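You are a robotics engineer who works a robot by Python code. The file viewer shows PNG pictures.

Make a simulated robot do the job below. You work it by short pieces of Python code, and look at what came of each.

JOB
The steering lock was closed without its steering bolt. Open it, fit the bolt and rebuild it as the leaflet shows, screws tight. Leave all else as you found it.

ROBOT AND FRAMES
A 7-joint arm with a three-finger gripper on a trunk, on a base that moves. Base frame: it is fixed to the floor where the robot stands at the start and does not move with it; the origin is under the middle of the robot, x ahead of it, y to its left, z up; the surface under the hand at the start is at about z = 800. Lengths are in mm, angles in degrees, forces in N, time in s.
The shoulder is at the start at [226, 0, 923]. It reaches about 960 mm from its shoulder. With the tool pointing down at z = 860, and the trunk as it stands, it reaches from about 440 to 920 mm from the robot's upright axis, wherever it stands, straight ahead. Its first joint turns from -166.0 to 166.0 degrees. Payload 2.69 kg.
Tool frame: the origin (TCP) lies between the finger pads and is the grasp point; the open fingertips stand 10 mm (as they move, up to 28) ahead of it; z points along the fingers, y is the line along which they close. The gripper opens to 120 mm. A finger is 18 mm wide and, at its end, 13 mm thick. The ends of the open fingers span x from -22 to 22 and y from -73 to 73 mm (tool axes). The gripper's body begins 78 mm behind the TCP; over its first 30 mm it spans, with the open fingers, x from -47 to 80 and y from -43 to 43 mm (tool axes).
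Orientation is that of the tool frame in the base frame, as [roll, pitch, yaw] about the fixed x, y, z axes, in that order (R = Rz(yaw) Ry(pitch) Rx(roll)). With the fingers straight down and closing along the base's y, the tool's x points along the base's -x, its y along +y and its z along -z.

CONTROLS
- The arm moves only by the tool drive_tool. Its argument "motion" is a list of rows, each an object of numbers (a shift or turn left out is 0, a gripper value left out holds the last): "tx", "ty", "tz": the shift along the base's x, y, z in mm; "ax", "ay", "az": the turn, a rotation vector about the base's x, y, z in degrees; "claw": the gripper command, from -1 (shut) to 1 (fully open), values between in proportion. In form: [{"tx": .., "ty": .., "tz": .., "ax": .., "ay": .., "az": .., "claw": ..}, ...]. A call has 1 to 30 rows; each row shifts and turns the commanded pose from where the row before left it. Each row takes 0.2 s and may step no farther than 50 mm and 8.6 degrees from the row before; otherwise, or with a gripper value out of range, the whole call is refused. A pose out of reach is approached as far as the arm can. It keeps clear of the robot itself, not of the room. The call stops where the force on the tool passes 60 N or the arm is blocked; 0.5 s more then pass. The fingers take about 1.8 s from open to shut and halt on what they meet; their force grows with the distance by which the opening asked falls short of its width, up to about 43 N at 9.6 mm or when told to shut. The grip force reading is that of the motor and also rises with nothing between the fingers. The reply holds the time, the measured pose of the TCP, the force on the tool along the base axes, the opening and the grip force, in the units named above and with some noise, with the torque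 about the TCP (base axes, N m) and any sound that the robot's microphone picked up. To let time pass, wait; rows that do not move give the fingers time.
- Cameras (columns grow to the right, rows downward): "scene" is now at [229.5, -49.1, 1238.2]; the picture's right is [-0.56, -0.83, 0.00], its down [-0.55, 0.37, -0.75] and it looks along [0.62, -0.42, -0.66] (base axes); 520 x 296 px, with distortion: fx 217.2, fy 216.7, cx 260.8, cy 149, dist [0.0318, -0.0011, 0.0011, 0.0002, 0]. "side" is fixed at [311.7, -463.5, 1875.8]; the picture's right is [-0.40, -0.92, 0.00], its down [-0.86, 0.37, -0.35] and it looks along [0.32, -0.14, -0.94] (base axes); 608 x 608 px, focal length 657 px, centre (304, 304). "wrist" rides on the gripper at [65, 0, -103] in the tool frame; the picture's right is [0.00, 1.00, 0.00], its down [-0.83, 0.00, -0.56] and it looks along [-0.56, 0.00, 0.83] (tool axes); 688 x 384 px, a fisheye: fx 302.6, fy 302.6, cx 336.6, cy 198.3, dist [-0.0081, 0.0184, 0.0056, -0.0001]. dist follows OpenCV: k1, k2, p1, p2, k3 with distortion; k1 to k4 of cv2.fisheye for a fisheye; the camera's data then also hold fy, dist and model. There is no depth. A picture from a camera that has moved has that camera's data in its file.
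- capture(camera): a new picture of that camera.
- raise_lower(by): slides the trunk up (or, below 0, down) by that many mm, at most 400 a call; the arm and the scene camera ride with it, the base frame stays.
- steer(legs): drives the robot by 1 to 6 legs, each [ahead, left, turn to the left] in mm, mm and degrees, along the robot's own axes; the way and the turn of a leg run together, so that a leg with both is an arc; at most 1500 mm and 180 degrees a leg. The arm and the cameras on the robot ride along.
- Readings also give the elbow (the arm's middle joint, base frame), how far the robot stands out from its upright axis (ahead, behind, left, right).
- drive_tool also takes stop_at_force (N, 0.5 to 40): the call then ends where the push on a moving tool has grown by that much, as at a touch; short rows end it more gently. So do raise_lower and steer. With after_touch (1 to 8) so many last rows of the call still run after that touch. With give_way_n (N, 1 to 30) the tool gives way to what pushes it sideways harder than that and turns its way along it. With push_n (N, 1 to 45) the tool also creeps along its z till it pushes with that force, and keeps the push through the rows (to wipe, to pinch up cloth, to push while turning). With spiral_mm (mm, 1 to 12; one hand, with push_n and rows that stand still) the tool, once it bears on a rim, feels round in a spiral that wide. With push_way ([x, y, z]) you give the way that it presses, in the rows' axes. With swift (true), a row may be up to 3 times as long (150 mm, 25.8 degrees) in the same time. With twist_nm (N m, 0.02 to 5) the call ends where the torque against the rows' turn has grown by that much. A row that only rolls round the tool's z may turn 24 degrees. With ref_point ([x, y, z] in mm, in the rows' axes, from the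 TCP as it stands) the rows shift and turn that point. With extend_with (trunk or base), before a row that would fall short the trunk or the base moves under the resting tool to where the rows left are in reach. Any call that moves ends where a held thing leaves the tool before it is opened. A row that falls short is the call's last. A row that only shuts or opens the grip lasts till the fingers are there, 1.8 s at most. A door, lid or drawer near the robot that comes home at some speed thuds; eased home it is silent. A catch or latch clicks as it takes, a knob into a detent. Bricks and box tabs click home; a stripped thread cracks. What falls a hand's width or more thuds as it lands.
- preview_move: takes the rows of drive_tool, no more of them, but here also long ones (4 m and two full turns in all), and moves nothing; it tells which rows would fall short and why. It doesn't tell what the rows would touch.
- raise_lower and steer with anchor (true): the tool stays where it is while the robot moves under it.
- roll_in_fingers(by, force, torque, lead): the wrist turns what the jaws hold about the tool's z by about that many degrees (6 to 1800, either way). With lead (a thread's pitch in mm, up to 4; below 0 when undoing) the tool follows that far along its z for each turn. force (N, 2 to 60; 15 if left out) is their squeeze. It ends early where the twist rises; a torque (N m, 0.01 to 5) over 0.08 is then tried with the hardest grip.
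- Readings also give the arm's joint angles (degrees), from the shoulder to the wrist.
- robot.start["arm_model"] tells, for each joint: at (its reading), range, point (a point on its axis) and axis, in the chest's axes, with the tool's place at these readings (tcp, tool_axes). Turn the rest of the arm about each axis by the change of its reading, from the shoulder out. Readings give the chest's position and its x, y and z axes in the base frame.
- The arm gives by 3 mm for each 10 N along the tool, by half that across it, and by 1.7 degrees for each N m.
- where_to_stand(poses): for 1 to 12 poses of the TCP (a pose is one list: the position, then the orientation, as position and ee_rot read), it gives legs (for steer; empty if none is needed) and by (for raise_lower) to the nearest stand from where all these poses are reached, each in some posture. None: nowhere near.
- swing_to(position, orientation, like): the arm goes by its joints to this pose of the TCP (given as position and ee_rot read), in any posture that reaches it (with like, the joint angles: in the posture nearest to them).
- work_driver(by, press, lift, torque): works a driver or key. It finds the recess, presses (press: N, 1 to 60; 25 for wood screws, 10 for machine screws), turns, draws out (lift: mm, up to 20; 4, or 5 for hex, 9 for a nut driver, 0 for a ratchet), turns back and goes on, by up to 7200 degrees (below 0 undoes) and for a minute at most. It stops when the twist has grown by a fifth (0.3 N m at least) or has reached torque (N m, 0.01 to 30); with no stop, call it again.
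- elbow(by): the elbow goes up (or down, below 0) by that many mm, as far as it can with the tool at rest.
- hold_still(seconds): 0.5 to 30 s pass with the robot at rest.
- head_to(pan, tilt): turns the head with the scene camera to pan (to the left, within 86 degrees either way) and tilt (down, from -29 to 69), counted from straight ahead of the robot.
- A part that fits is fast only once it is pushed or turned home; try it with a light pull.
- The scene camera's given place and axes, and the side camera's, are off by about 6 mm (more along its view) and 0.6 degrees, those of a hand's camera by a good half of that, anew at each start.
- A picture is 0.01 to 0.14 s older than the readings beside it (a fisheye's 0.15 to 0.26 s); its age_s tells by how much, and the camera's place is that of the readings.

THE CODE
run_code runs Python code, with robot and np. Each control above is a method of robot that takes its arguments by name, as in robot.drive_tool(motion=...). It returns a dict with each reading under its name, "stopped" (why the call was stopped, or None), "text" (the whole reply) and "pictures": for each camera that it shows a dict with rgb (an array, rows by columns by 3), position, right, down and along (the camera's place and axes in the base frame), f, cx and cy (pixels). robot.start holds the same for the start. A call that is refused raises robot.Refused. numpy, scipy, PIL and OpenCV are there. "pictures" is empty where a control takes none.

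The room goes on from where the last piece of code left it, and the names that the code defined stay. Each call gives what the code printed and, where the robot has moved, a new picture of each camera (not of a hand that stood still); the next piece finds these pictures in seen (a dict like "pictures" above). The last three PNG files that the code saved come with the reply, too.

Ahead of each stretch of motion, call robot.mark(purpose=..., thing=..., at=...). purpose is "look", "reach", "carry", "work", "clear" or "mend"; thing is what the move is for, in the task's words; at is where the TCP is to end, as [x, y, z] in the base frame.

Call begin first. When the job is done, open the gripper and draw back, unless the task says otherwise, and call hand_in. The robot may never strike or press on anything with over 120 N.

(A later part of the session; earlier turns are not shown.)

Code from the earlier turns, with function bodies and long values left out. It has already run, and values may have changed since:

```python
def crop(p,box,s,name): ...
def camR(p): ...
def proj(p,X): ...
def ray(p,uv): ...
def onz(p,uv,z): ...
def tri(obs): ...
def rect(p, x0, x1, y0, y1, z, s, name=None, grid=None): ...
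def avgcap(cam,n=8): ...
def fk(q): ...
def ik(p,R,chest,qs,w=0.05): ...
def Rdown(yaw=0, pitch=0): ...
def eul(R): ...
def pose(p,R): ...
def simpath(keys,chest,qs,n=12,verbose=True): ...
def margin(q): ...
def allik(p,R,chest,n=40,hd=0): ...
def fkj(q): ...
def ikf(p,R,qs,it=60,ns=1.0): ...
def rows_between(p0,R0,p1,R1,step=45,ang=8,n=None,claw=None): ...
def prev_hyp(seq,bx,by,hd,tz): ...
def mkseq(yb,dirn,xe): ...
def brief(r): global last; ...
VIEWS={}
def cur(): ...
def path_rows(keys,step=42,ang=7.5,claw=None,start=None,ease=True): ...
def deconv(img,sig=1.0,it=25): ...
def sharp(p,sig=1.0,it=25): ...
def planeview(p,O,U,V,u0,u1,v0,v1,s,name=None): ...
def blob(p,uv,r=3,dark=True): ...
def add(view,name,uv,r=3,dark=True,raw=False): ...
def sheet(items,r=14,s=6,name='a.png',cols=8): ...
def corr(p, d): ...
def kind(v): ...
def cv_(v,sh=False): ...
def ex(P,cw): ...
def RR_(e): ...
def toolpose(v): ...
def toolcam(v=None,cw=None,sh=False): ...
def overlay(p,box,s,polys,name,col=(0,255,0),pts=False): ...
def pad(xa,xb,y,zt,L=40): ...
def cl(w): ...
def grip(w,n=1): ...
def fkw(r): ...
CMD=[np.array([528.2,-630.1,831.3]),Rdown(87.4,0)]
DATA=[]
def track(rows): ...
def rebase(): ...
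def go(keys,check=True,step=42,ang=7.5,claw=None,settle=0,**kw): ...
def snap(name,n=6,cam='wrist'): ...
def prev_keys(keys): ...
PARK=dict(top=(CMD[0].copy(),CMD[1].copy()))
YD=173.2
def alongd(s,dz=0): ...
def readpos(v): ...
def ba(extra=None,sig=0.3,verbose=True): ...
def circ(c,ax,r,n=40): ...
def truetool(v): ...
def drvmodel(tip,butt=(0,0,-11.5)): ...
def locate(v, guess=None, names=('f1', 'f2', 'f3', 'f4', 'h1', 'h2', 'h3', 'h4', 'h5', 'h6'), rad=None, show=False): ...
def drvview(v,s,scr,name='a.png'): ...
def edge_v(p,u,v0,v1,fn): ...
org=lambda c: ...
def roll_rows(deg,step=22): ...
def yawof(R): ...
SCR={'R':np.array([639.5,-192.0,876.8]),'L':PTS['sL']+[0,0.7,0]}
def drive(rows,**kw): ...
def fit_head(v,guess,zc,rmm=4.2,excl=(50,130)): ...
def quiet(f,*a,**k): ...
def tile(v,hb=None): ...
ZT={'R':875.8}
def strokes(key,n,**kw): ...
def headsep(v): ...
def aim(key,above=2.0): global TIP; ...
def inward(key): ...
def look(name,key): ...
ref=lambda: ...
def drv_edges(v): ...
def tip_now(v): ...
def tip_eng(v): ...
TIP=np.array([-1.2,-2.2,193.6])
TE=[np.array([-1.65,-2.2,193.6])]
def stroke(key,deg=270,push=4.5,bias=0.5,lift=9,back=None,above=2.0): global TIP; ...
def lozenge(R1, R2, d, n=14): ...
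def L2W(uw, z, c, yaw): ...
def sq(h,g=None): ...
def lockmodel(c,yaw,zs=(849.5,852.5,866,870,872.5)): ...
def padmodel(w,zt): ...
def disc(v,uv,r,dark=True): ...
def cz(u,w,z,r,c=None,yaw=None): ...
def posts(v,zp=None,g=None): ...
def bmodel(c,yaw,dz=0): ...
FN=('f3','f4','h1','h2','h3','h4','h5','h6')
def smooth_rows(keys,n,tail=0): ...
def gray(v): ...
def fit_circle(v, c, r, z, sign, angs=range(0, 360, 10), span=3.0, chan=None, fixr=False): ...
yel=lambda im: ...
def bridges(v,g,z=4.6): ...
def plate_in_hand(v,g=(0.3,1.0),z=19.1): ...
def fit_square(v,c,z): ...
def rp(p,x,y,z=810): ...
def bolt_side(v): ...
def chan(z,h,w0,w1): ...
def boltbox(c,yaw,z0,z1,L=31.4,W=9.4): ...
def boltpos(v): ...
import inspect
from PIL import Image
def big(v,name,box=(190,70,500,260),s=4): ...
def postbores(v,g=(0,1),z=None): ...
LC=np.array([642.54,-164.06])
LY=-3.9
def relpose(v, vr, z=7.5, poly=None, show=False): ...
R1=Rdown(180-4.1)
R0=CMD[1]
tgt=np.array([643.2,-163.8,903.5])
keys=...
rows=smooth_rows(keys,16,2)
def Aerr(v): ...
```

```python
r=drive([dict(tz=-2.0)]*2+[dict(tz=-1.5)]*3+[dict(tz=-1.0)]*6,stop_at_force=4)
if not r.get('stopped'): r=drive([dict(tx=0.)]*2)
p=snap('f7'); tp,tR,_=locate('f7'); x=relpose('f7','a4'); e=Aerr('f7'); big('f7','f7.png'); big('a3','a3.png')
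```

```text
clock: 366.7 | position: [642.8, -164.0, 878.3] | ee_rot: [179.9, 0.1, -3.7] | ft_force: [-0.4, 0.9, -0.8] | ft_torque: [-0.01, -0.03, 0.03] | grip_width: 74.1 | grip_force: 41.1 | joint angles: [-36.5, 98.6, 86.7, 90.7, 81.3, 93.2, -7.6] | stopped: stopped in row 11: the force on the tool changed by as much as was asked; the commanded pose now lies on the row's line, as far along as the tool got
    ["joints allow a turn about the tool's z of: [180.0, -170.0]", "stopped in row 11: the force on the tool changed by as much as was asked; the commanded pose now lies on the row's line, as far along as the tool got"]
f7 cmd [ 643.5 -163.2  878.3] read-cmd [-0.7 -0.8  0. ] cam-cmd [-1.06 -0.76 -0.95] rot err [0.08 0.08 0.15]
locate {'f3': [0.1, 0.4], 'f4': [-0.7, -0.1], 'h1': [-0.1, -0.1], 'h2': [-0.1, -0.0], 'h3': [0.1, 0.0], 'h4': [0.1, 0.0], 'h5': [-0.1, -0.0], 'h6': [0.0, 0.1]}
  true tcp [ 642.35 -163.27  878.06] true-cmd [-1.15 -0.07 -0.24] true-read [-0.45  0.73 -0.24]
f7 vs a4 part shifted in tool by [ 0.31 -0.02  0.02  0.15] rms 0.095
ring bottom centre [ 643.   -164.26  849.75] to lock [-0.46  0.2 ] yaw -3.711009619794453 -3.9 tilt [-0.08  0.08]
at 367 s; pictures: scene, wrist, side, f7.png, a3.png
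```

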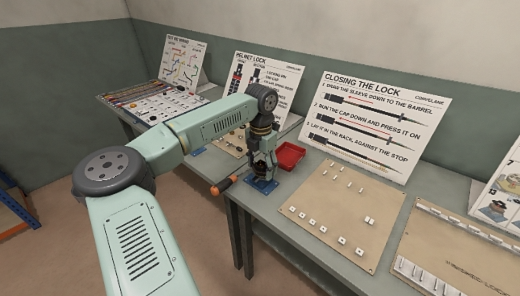

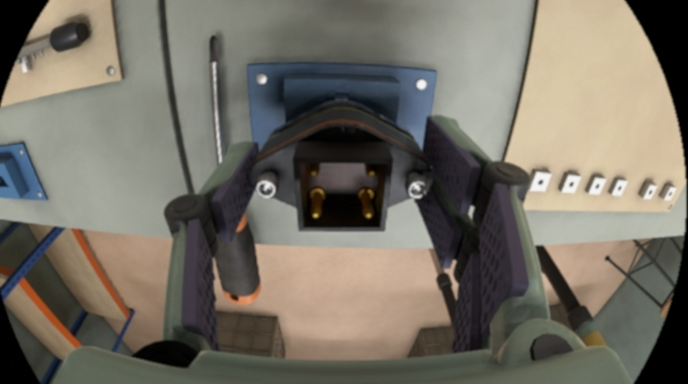

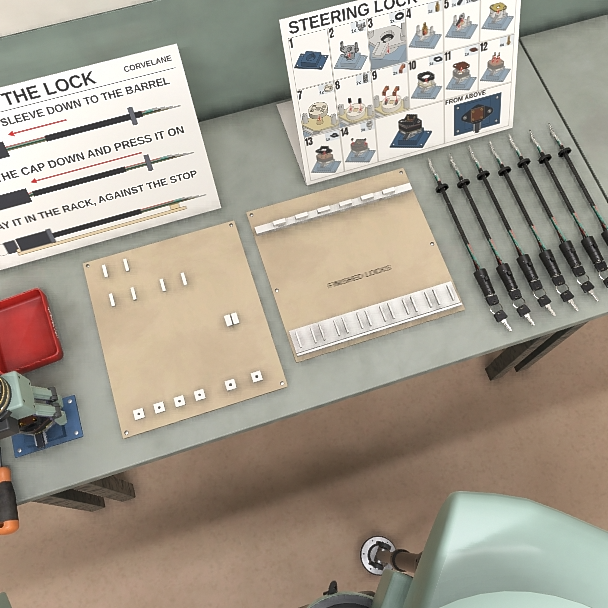

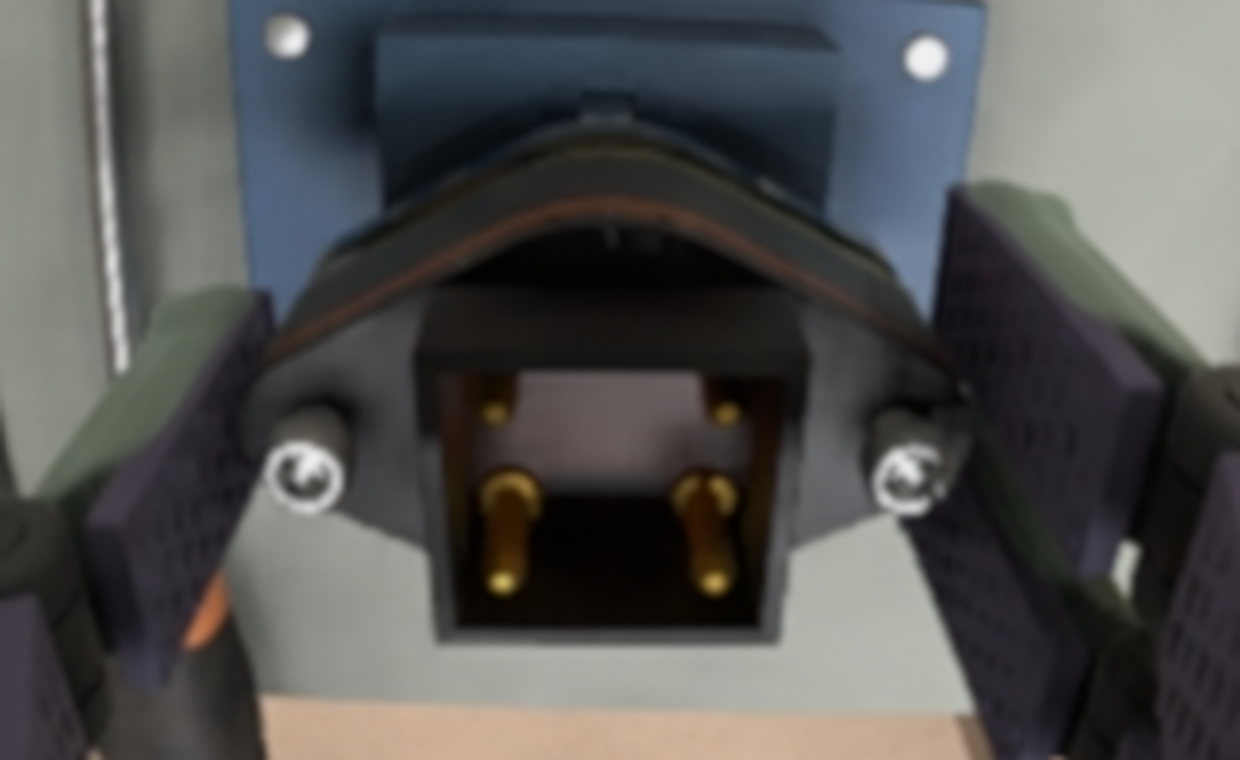

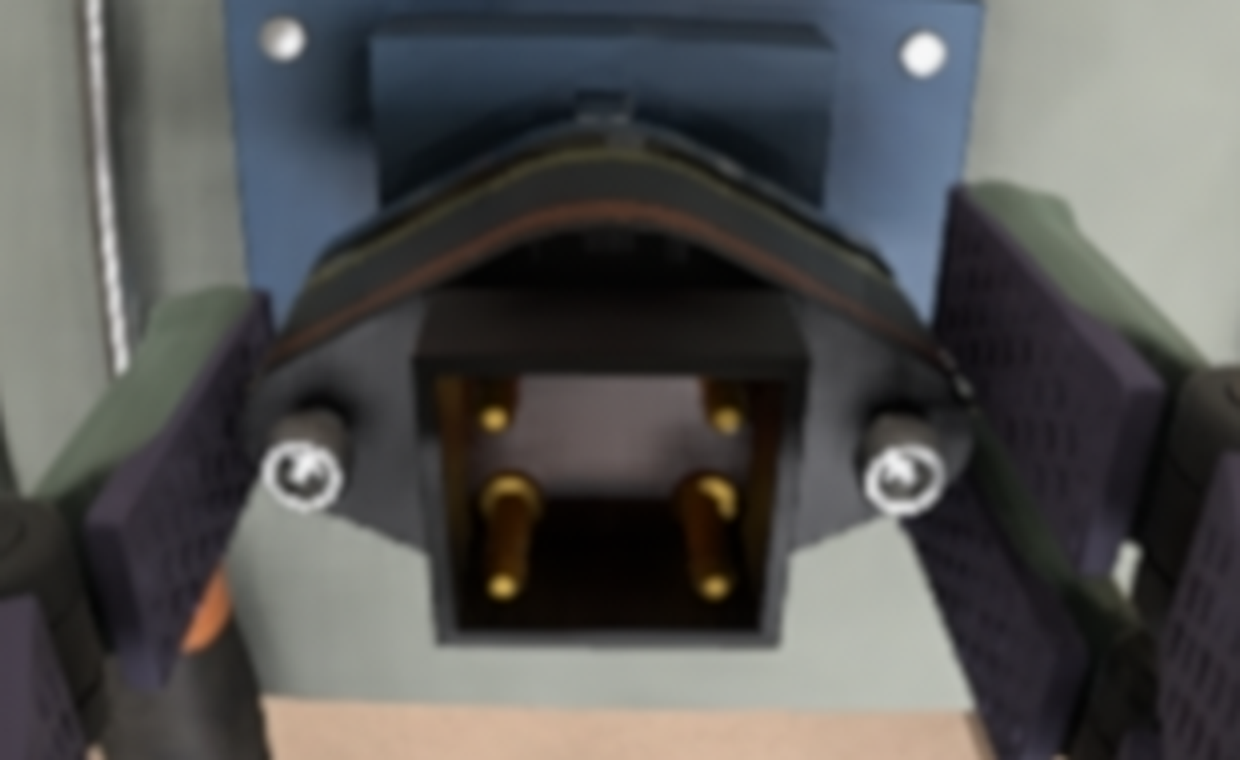

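```python
robot.mark(purpose='clear',thing='cover stack (ring, terminal plate, cover)',at=[640,-162,925])
r=drive([dict(claw=cl(74)),dict(claw=cl(88)),dict(tx=0.)])
R1=CMD[1].copy()
r=go([((643.3,-163.2,900),R1),((638,-161,926),R1)],step=20,settle=2)
p=snap('f8'); tp,tR,_=locate('f8')
q=cv_('f8'); q['rgb']=np.clip(q['rgb'],0,255).astype(np.uint8)
overlay(q,(220,30,470,220),5,[],'f8.png')
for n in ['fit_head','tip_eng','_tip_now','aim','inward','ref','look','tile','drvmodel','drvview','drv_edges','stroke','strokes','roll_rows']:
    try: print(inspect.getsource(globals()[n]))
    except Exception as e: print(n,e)
print(PARK,TIP,TE,SCR,ZT,YD)
```

```text
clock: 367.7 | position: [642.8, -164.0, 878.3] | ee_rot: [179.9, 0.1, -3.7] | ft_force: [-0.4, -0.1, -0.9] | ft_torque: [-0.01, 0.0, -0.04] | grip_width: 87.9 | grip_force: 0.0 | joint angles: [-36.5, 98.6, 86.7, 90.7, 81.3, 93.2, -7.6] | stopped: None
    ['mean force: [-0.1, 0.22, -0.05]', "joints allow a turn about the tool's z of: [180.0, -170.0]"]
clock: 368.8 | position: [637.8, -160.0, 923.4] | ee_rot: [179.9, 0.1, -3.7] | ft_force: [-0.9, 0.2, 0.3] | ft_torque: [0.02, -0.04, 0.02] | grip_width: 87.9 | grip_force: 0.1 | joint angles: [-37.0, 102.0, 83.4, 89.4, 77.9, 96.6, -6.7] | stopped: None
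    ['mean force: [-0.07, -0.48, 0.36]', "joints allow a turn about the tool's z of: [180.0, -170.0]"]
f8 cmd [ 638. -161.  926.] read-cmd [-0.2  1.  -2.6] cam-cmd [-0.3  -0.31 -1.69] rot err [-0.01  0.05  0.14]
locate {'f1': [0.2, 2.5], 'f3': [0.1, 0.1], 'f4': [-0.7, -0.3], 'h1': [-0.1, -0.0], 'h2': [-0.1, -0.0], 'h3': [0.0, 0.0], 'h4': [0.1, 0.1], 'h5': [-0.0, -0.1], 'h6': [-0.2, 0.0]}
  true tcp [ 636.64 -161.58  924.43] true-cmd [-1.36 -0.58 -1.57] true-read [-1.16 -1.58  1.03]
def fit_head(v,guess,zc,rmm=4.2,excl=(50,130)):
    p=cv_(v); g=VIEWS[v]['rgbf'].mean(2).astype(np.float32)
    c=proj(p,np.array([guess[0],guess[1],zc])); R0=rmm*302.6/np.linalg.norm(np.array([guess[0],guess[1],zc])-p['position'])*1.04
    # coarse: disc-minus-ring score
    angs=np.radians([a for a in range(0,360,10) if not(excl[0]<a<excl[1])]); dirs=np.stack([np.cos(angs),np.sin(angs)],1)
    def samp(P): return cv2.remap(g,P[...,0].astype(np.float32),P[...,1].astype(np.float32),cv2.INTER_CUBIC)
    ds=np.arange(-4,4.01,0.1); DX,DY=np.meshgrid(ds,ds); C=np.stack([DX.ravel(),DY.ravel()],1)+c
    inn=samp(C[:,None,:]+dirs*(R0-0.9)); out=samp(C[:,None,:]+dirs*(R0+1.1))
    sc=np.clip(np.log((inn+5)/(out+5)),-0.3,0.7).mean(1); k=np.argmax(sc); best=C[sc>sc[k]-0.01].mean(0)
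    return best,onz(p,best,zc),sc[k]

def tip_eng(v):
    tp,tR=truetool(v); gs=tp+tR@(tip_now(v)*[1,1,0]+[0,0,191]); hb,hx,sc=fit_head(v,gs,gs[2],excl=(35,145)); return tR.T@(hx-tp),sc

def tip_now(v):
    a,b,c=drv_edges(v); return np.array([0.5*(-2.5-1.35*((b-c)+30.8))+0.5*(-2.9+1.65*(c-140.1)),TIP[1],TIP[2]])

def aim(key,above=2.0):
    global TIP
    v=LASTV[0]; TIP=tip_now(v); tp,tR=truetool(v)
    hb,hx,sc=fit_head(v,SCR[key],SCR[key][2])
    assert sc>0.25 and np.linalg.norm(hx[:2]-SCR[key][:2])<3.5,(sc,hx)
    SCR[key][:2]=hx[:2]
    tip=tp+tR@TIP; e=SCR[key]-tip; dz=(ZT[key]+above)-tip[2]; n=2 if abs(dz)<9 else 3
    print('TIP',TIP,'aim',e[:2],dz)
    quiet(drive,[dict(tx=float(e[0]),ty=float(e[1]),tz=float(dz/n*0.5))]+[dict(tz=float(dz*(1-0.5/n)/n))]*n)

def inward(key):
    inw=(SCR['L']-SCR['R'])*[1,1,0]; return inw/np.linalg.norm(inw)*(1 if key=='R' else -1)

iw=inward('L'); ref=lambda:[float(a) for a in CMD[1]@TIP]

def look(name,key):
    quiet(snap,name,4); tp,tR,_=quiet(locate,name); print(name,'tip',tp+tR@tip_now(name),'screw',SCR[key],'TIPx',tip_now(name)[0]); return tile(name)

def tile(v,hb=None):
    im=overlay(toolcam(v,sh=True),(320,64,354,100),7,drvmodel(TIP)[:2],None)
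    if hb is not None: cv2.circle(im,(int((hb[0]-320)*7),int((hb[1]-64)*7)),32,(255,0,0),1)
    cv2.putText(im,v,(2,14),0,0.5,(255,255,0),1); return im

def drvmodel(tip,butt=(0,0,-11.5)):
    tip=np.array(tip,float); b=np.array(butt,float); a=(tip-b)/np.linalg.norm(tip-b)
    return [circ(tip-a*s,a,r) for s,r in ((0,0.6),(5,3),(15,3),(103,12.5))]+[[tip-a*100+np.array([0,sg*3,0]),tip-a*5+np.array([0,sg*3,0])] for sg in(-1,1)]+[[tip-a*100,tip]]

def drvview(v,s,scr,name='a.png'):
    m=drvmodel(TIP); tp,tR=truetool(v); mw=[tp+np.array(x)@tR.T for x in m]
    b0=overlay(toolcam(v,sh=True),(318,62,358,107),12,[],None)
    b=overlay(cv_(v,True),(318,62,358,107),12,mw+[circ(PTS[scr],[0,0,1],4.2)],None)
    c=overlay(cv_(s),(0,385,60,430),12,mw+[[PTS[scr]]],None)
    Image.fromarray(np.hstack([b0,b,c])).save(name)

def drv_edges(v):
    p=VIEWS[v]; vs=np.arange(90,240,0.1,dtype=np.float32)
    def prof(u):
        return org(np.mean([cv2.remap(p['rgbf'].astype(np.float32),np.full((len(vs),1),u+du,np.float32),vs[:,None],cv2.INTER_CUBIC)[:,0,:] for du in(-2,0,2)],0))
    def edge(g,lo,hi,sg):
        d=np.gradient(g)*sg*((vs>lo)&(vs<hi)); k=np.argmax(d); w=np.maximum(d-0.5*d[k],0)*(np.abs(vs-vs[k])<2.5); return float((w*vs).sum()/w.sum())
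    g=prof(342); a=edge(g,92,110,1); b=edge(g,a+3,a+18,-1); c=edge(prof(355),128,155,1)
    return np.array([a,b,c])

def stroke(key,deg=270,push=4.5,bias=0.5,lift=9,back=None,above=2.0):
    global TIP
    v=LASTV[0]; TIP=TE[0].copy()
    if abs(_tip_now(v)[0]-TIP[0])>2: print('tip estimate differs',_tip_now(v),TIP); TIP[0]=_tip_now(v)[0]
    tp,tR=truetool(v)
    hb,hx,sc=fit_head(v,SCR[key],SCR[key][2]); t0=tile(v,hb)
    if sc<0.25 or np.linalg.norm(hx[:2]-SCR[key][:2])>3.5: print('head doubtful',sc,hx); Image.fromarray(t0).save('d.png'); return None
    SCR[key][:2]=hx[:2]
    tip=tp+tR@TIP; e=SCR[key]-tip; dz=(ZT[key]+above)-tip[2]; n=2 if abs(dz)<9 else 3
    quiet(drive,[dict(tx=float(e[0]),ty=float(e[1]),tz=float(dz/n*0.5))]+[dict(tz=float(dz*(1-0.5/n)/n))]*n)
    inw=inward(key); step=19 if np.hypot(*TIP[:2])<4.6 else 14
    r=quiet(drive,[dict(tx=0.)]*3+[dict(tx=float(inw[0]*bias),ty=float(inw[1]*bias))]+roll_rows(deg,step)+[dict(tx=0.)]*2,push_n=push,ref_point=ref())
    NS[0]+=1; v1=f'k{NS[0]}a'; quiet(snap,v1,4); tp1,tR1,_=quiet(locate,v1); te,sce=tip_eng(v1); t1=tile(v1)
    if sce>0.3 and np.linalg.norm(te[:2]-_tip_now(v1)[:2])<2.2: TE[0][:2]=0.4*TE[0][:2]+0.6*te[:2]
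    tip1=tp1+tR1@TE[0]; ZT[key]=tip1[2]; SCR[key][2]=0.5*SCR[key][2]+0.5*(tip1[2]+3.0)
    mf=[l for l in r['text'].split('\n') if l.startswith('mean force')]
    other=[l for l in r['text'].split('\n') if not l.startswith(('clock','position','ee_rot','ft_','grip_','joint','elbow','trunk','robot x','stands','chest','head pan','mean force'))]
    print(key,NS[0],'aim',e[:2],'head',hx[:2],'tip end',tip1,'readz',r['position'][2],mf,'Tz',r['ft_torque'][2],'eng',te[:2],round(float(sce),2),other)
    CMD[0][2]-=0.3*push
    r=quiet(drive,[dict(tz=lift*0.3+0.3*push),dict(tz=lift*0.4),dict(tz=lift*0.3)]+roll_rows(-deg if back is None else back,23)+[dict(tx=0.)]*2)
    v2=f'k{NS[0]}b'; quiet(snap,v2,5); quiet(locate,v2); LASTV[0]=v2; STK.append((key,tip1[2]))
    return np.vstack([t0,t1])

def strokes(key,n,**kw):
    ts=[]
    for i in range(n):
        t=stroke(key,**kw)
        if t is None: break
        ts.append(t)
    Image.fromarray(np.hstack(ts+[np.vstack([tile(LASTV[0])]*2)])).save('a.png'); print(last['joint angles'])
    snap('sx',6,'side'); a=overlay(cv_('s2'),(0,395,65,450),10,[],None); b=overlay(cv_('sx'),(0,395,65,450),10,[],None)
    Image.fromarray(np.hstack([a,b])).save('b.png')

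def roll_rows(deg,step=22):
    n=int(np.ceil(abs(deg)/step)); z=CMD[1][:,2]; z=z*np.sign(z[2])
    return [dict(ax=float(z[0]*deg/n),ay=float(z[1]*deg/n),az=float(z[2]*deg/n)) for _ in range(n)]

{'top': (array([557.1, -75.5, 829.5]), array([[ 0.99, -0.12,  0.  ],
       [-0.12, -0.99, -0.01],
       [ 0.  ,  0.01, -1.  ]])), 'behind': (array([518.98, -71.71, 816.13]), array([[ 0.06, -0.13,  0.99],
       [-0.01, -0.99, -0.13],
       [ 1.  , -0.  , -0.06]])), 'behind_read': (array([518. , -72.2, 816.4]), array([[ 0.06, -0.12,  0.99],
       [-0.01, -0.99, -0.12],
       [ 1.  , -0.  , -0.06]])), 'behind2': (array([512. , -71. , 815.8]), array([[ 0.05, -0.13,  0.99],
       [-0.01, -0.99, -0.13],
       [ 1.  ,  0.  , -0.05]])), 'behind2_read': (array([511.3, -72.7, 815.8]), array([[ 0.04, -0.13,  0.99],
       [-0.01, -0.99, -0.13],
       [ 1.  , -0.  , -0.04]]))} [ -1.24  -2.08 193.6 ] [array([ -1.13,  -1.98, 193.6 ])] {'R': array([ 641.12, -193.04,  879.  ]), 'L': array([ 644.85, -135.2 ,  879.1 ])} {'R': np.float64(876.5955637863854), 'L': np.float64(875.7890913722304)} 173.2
at 369 s; pictures: scene, wrist, side, f8.png
```

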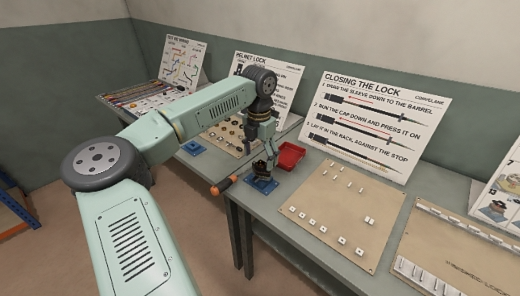

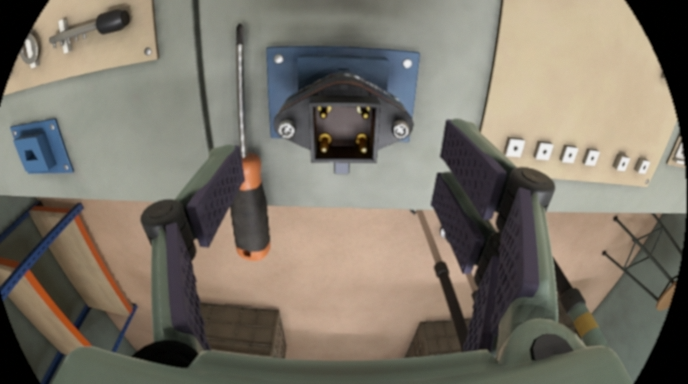

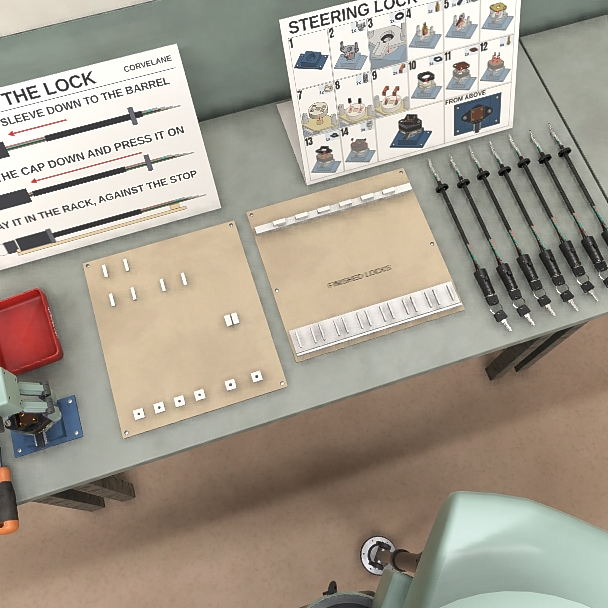

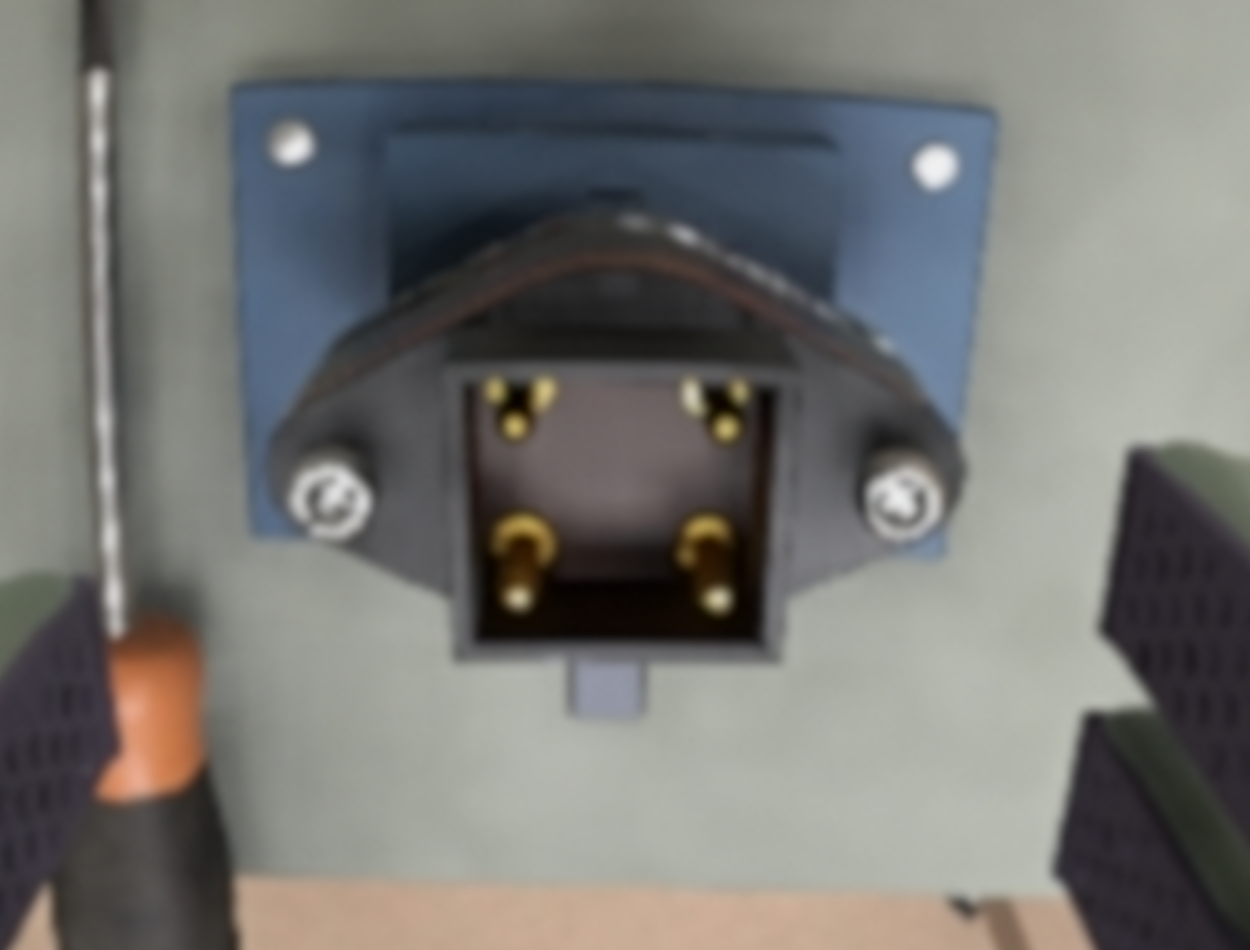

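```python
for k in 'RL':
    hb,hx,sc=fit_head('f8',SCR[k],879.0,excl=(225,315)); print(k,hx,sc)
for d in DATA:
    if d[0][0] in 'pw': print(d[0],'cmd',d[1],'read-cmd',d[2]-d[1],'cam-cmd',d[3]-d[1],np.round(d[4],0))
pp,pR=PARK['behind2']
tpp,tRp,_=locate('p2',names=FN)
m=drvmodel(TIP); mw=[tpp+np.array(x)@tRp.T for x in m]
q=cv_('f8'); q['rgb']=np.clip(q['rgb'],0,255).astype(np.uint8)
butt=tpp+tRp@[0,0,-11.5]; print('butt',butt,'tip',tpp+tRp@TIP)
a=overlay(q,(200,10,300,280),4,mw+[circ(butt,tRp[:,2],12)],None)
b=overlay(q,(200,10,300,280),4,[],None)
Image.fromarray(np.hstack([a,b])).save('a.png')
for v in ('p1','p2'): Image.fromarray(np.clip(VIEWS[v]['rgb'],0,255).astype(np.uint8)).resize((1376,768),Image.LANCZOS).save(v+'.png')
```

```text
R [ 641.81 -193.2   879.  ] 0.3891486
L [ 645.11 -135.13  879.  ] 0.48605803
w3 cmd [ 528.2 -630.1  831.3] read-cmd [-0.9  0.2 -1.5] cam-cmd [-3.4   1.14 -0.45] [  3. 104.  90. 128.  79.  82.   5.]
w4 cmd [ 530.2 -630.1  831.3] read-cmd [ 0.   1.2 -1.7] cam-cmd [-1.37  0.8  -1.21] [  4. 104.  90. 128.  79.  82.   5.]
w5 cmd [552. -70. 900.] read-cmd [-0.6  2.7 -1.9] cam-cmd [-1.81  2.25 -2.99] [-51. 101.  85.  91.  79.  95.   9.]
w6 cmd [557.1 -75.5 829.5] read-cmd [0. 0. 0.] cam-cmd [-0.82 -1.64  0.6 ] [-51.  96.  90.  94.  83.  90.   7.]
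w7 cmd [557.1 -75.5 829.5] read-cmd [ 0.   0.  -0.1] cam-cmd [-0.85 -1.65  0.62] [-51.  96.  90.  94.  83.  90.   7.]
w8 cmd [469.62 -65.58 816.5 ] read-cmd [-1.62  0.18  1.4 ] cam-cmd [-1.32  0.19  1.78] [-103.   34.   82.  108.   65.   60.   68.]
w9 cmd [520.57 -71.4  815.6 ] read-cmd [-1.07  0.2   0.8 ] cam-cmd [-1.54  0.55 -0.48] [-95.  38.  83. 109.  71.  53.  62.]
w10 cmd [518.98 -71.71 816.13] read-cmd [-0.98 -0.49  0.27] cam-cmd [-1.64 -0.39  0.71] [-95.  37.  82. 108.  70.  54.  63.]
w11 cmd [ 640. -195. 1092.] read-cmd [0.3 1.2 0.6] cam-cmd [-2.36  0.17  0.25] [-32. 118.  77.  76.  64. 108.  -1.]
w12 cmd [ 639.4 -197.3 1075. ] read-cmd [-0.4  0.   0.8] cam-cmd [-1.06  0.11  0.26] [-33. 117.  77.  79.  65. 106.  -3.]
w13 cmd [ 640.8 -203.5 1069.5] read-cmd [0. 0. 0.] cam-cmd [0.04 2.21 0.88] [ -35.  125.   85.   81.   57.   98. -133.]
w14 cmd [ 637.82 -189.66 1078.4 ] read-cmd [ 1.48 -0.54 -1.5 ] cam-cmd [1.39 0.26 0.12] [-31. 111.  71.  79.  72. 112. 154.]
w15 cmd [ 639.5 -190.1 1069.1] read-cmd [0. 0. 0.] cam-cmd [-1.24  0.61 -0.45] [-32. 110.  71.  80.  72. 111. 153.]
w16 cmd [ 640.16 -189.41 1068.5 ] read-cmd [ 0.34 -0.69  0.  ] cam-cmd [ 0.83 -1.39 -1.91] [ -34.  125.   89.   80.   55.   97. -140.]
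w17 cmd [ 640.16 -189.41 1079.5 ] read-cmd [ 0.94  0.41 -5.3 ] cam-cmd [ 0.79  1.19 -5.51] [-31. 110.  70.  78.  73. 112. 143.]
w20 cmd [ 643.22 -132.34 1076.8 ] read-cmd [-1.42 -1.46  0.1 ] cam-cmd [-0.9  -0.49  0.52] [-31. 110.  74.  70.  75. 112. 153.]
p1 cmd [512.  -71.  815.8] read-cmd [-0.7 -1.7  0. ] cam-cmd [ 0.62 -2.02 -0.15] [-92.  25.  72. 107.  78.  66.  63.]
p2 cmd [512.  -71.  815.8] read-cmd [-1.1  0.3  0.2] cam-cmd [-0.44 -1.27 -0.61] [-92.  26.  72. 107.  78.  66.  63.]
locate {'f4': [0.0, 2.2]}
  true tcp [510.94 -72.34 815.24] true-cmd [-127.06   88.66 -110.76] true-read [ 0.04 -1.64 -0.76]
butt [499.54 -70.88 815.73] tip [703.   -94.87 805.7 ]
at 369 s; pictures: a.png, p1.png, p2.png
```

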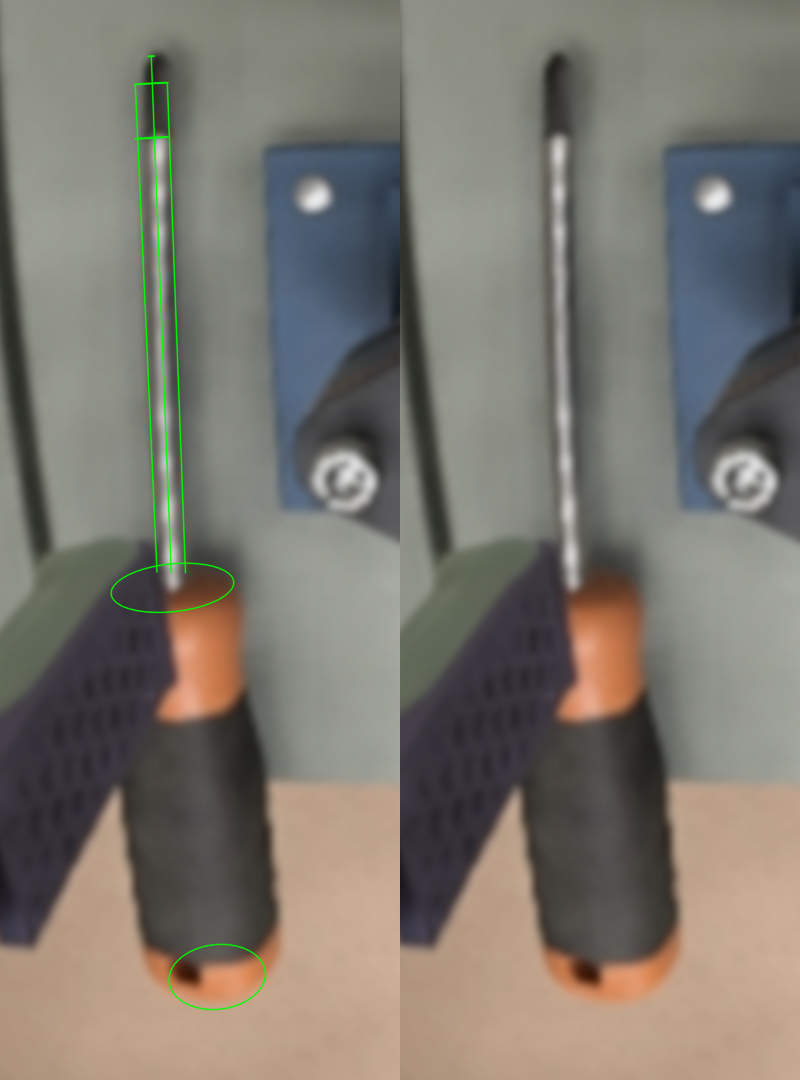

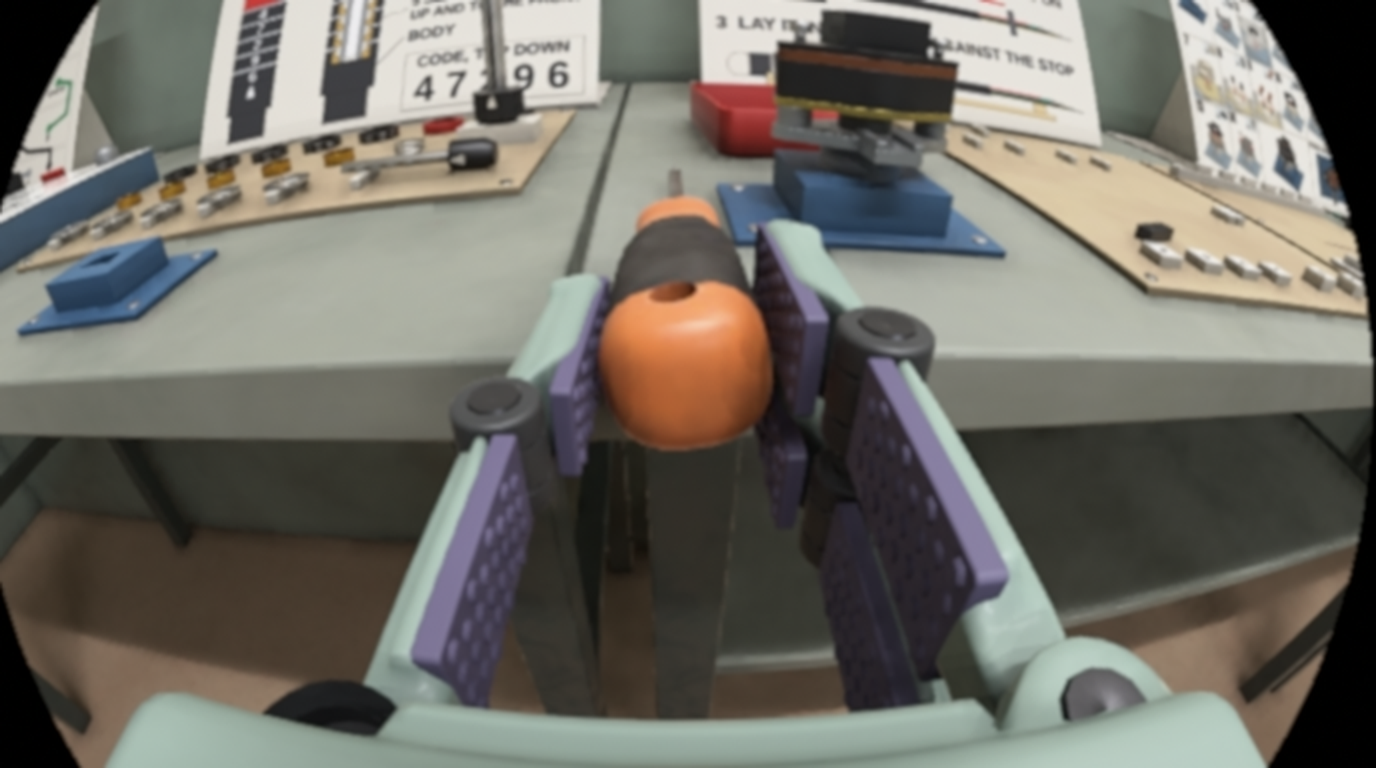

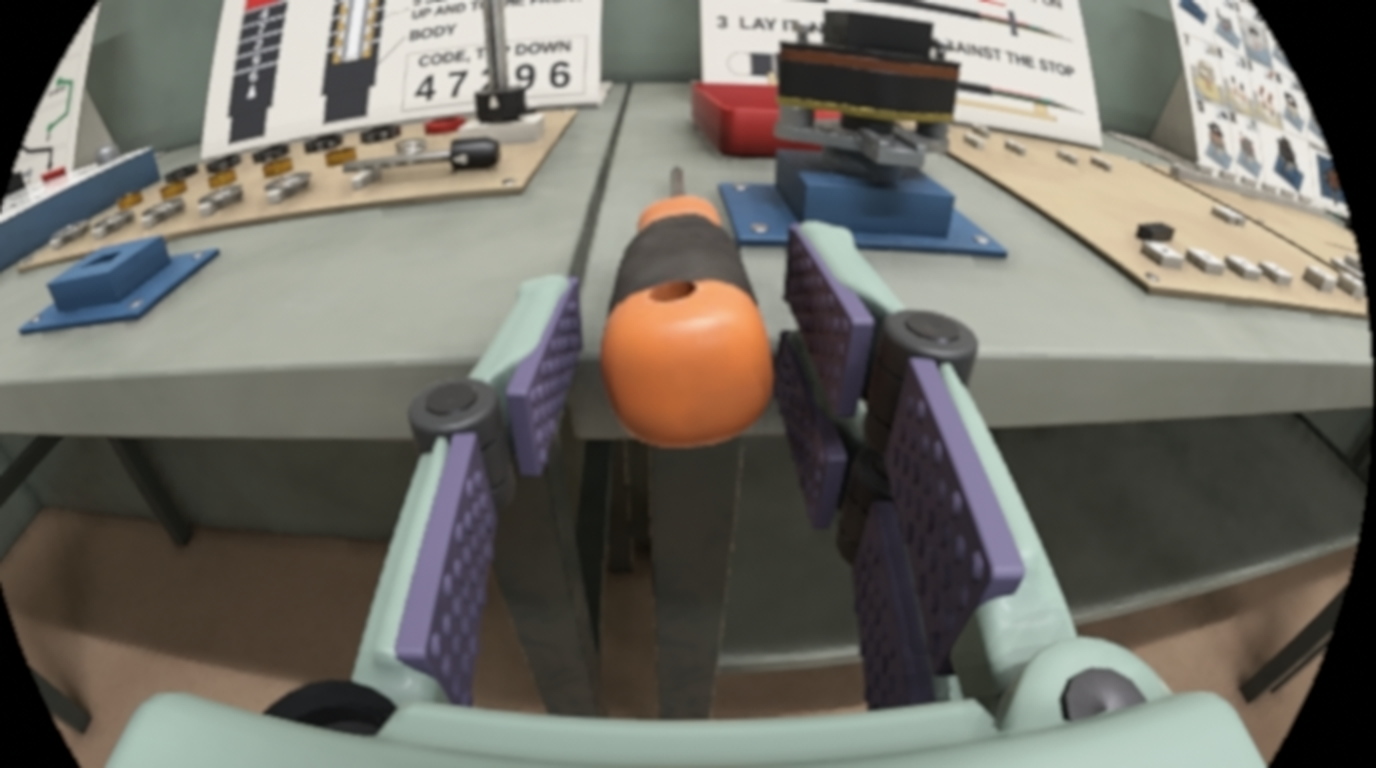

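```python
SCR['R']=np.array([641.6,-193.2,879.0]); SCR['L']=np.array([645.1,-135.2,879.0])
RB=Rdown(172.7,-87.2); zb=RB[:,2]; PB=np.array([512.,-71.3,815.8])
robot.mark(purpose='reach',thing='screwdriver',at=[515.5,-72,815.5])
keys=[((595,-135,942),Rdown(175.5,-14)),((515,-88,922),Rdown(174,-52)),((466,-66,866),Rdown(172.9,-80)),(PB-zb*48,RB),(PB-zb*8,RB)]
r=go(keys,step=38,claw=cl(52),settle=2)
p=snap('g1')
def wb(v,name,box=(220,50,480,270),s=4): big(v,name,box,s)
a=overlay(toolcam('g1'),(220,50,480,270),3,[],None); b=overlay(toolcam('p2'),(220,50,480,270),3,[],None)
Image.fromarray(np.hstack([a,b])).save('a.png')
```

```text
clock: 372.0 | position: [504.4, -67.5, 815.0] | ee_rot: [-177.3, -87.1, -10.1] | ft_force: [0.2, 1.6, -1.1] | ft_torque: [-0.01, 0.01, 0.01] | grip_width: 51.7 | grip_force: 0.0 | joint angles: [-96.1, 32.8, 79.2, 106.5, 71.2, 60.1, 65.4] | stopped: None
    ['mean force: [0.33, 0.27, 0.51]', "joints allow a turn about the tool's z of: [110.0, -330.0]"]
g1 cmd [504.07 -70.28 816.19] read-cmd [ 0.33  2.78 -1.19] cam-cmd [-0.66  2.08 -1.48] rot err [ 0.11  0.14 -0.18]
at 372 s; pictures: scene, wrist, side, a.png
```

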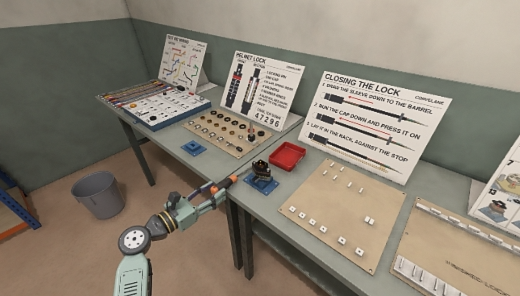

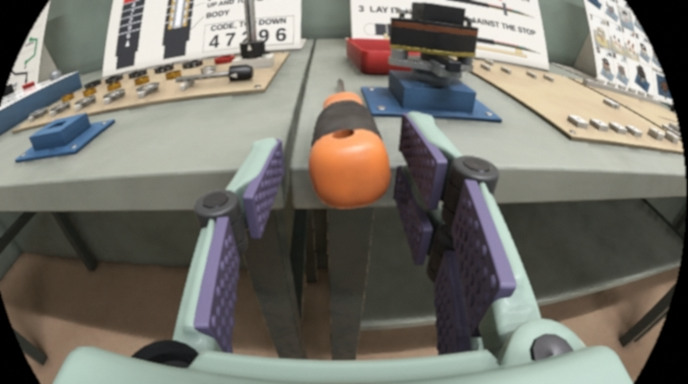

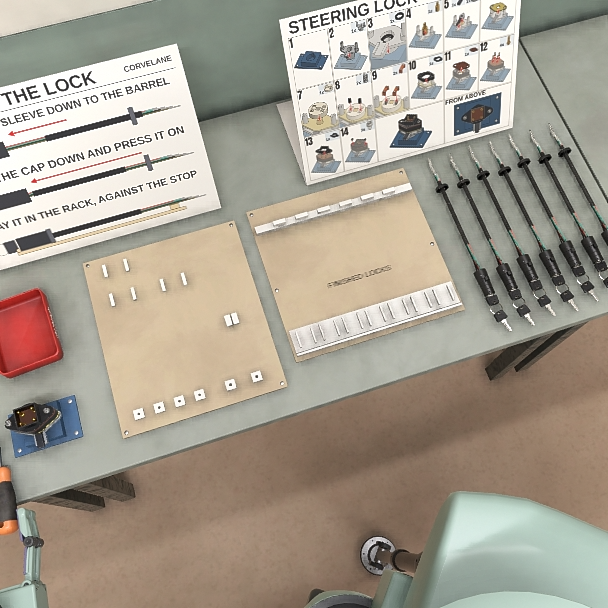

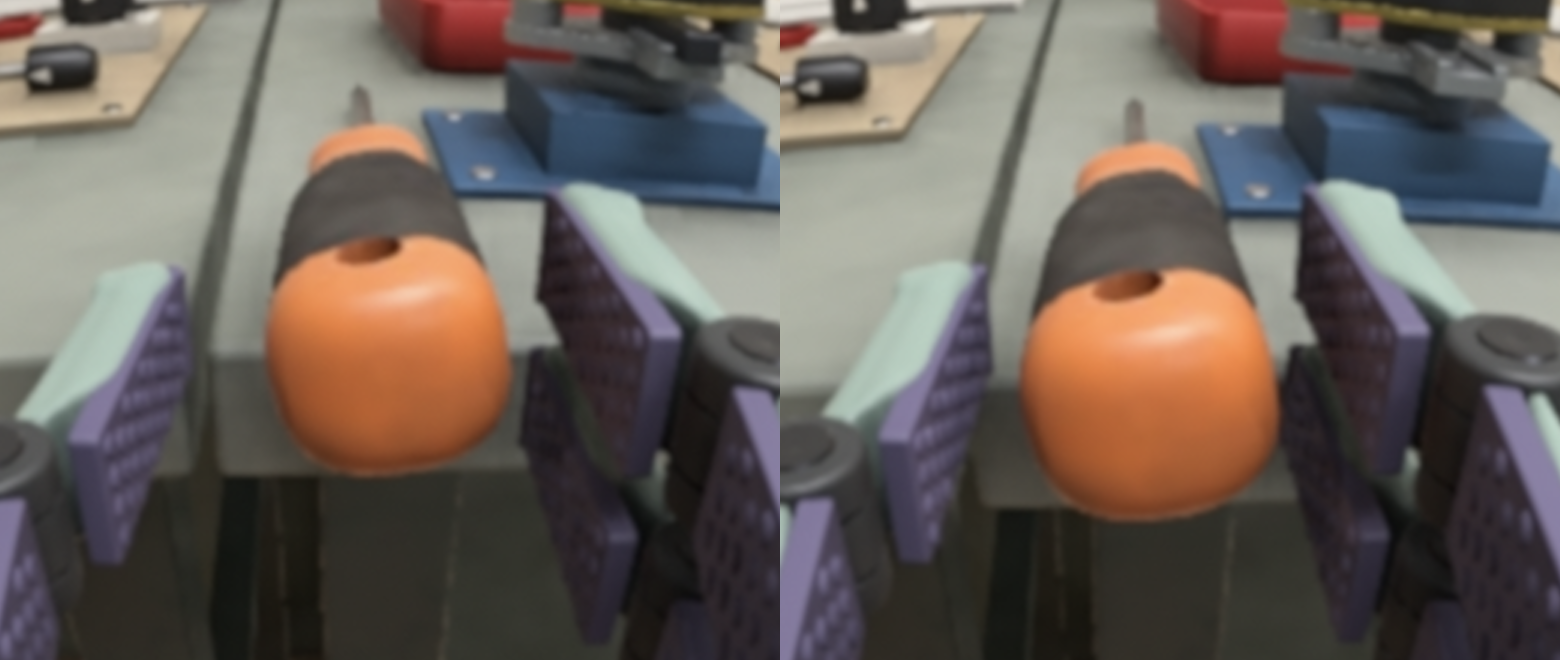

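```python
d=zb*11.3+np.array([-0.25,-2.2,0.5])
r=drive([dict(tx=float(d[0]*0.6),ty=float(d[1]*0.7),tz=float(d[2]*0.6),claw=cl(44)),dict(tx=float(d[0]*0.4),ty=float(d[1]*0.3),tz=float(d[2]*0.4)),dict(tx=0.),dict(tx=0.)],stop_at_force=5)
p=snap('g2')
a=overlay(toolcam('g2'),(220,50,480,270),3,drvmodel([0,-2,190],(0,1,-15)),None); b=overlay(toolcam('p2'),(220,50,480,270),3,drvmodel([0,-2,193.6],(0,1,-11.5)),None)
Image.fromarray(np.hstack([a,b])).save('a.png')
```

```text
clock: 373.0 | position: [515.0, -74.9, 815.6] | ee_rot: [-177.3, -87.1, -10.1] | ft_force: [0.4, 0.6, 0.3] | ft_torque: [0.01, 0.04, 0.03] | grip_width: 44.1 | grip_force: 0.0 | joint angles: [-95.3, 32.5, 79.8, 107.4, 72.3, 58.7, 64.5] | stopped: None
    ['mean force: [0.14, -0.13, -0.04]', "joints allow a turn about the tool's z of: [110.0, -330.0]"]
g2 cmd [515.02 -73.92 816.14] read-cmd [-0.02 -0.98 -0.54] cam-cmd [-1.11 -0.02  0.19] rot err [ 0.2   0.05 -0.21]
at 373 s; pictures: scene, wrist, side, a.png
```

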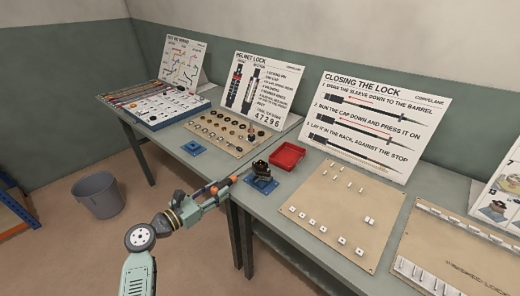

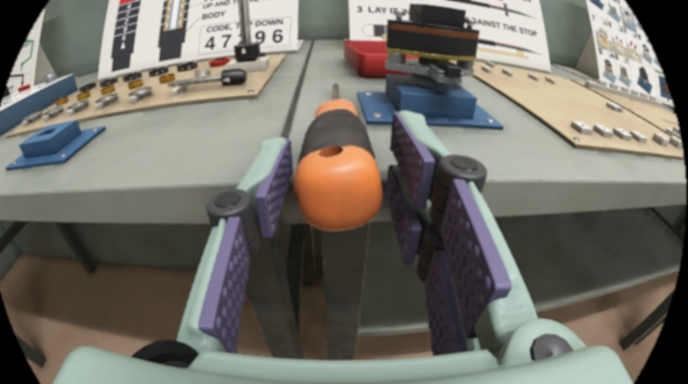

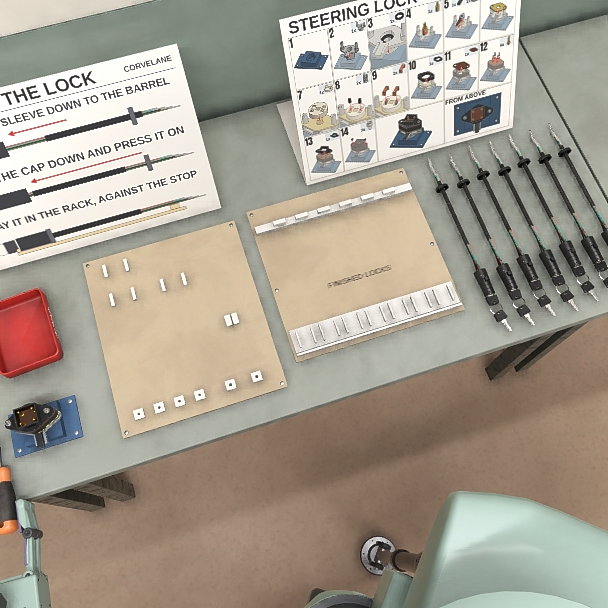

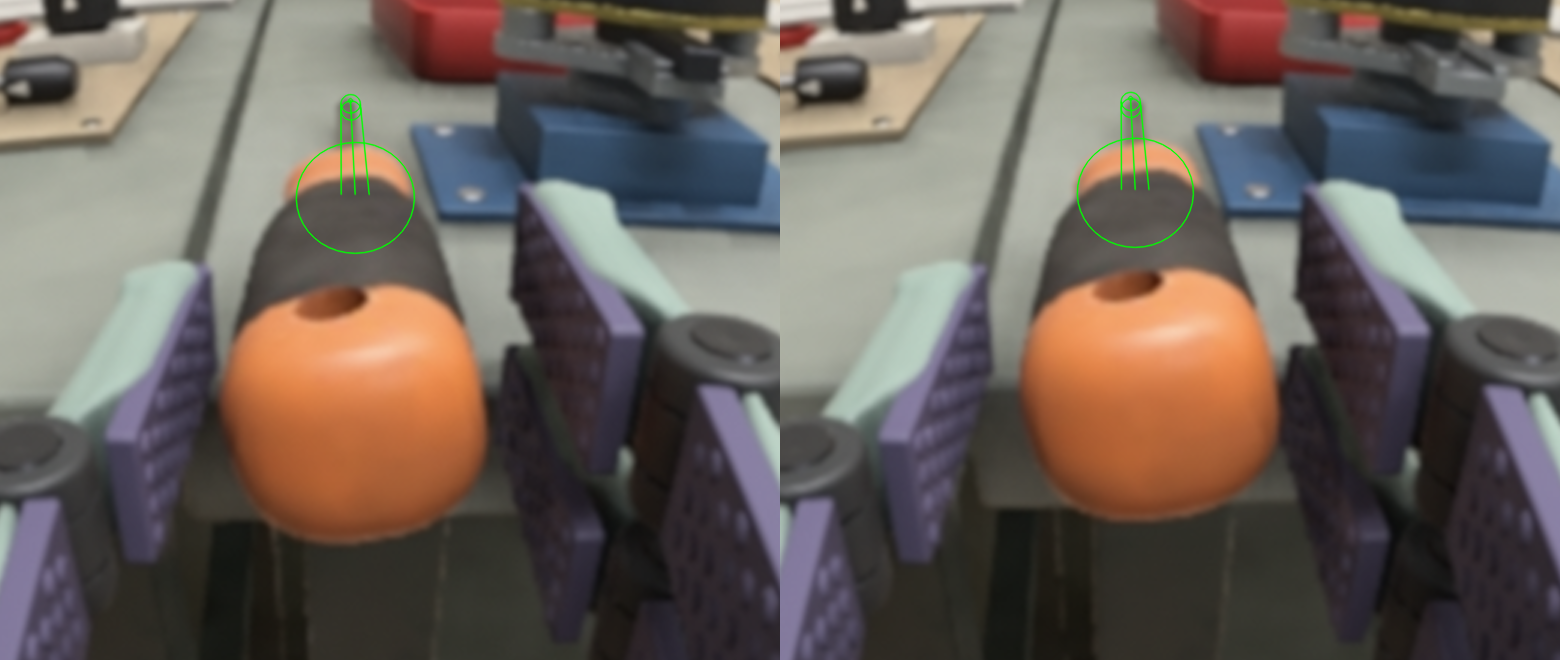

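```python
r=drive([dict(tx=0.1,ty=0.9,claw=cl(40)),dict(tx=0.),dict(claw=cl(33)),dict(claw=-1.0),dict(tx=0.),dict(tx=0.)])
p=snap('g3')
a=overlay(toolcam('g3'),(220,50,480,270),3,[],None); b=overlay(toolcam('p1'),(220,50,480,270),3,[],None)
Image.fromarray(np.hstack([a,b])).save('a.png')
a=overlay(toolcam('g3',sh=True),(318,70,358,110),14,drvmodel([0,-2,190],(0,1,-15))[:1],None); b=overlay(toolcam('p1',sh=True),(318,70,358,110),14,drvmodel([-1.2,-2,193.6],(0,1,-11.5))[:1],None)
Image.fromarray(np.hstack([a,b])).save('b.png')
print(drv_edges('g3'),drv_edges('p1'),drv_edges('p2'),drv_edges('w10'),drv_edges('k15b'))
```

```text
clock: 375.2 | position: [514.7, -72.5, 815.4] | ee_rot: [-177.7, -87.0, -9.9] | ft_force: [0.5, 0.1, 0.9] | ft_torque: [0.05, -0.02, -0.02] | grip_width: 33.1 | grip_force: 42.7 | joint angles: [-94.8, 32.7, 79.5, 106.9, 72.1, 58.6, 64.7] | stopped: None
    ['mean force: [-0.24, -0.3, 0.0]', "joints allow a turn about the tool's z of: [110.0, -330.0]"]
g3 cmd [515.12 -73.02 816.14] read-cmd [-0.42  0.52 -0.74] cam-cmd [-1.12  0.1  -1.01] rot err [ 0.13  0.06 -0.2 ]
[ 98.26 109.09 142.67] [ 98.04 108.48 139.17] [ 97.42 108.11 138.51] [ 97.74 108.75 142.76] [ 98.04 107.75 139.53]
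at 375 s; pictures: scene, wrist, side, a.png, b.png
```

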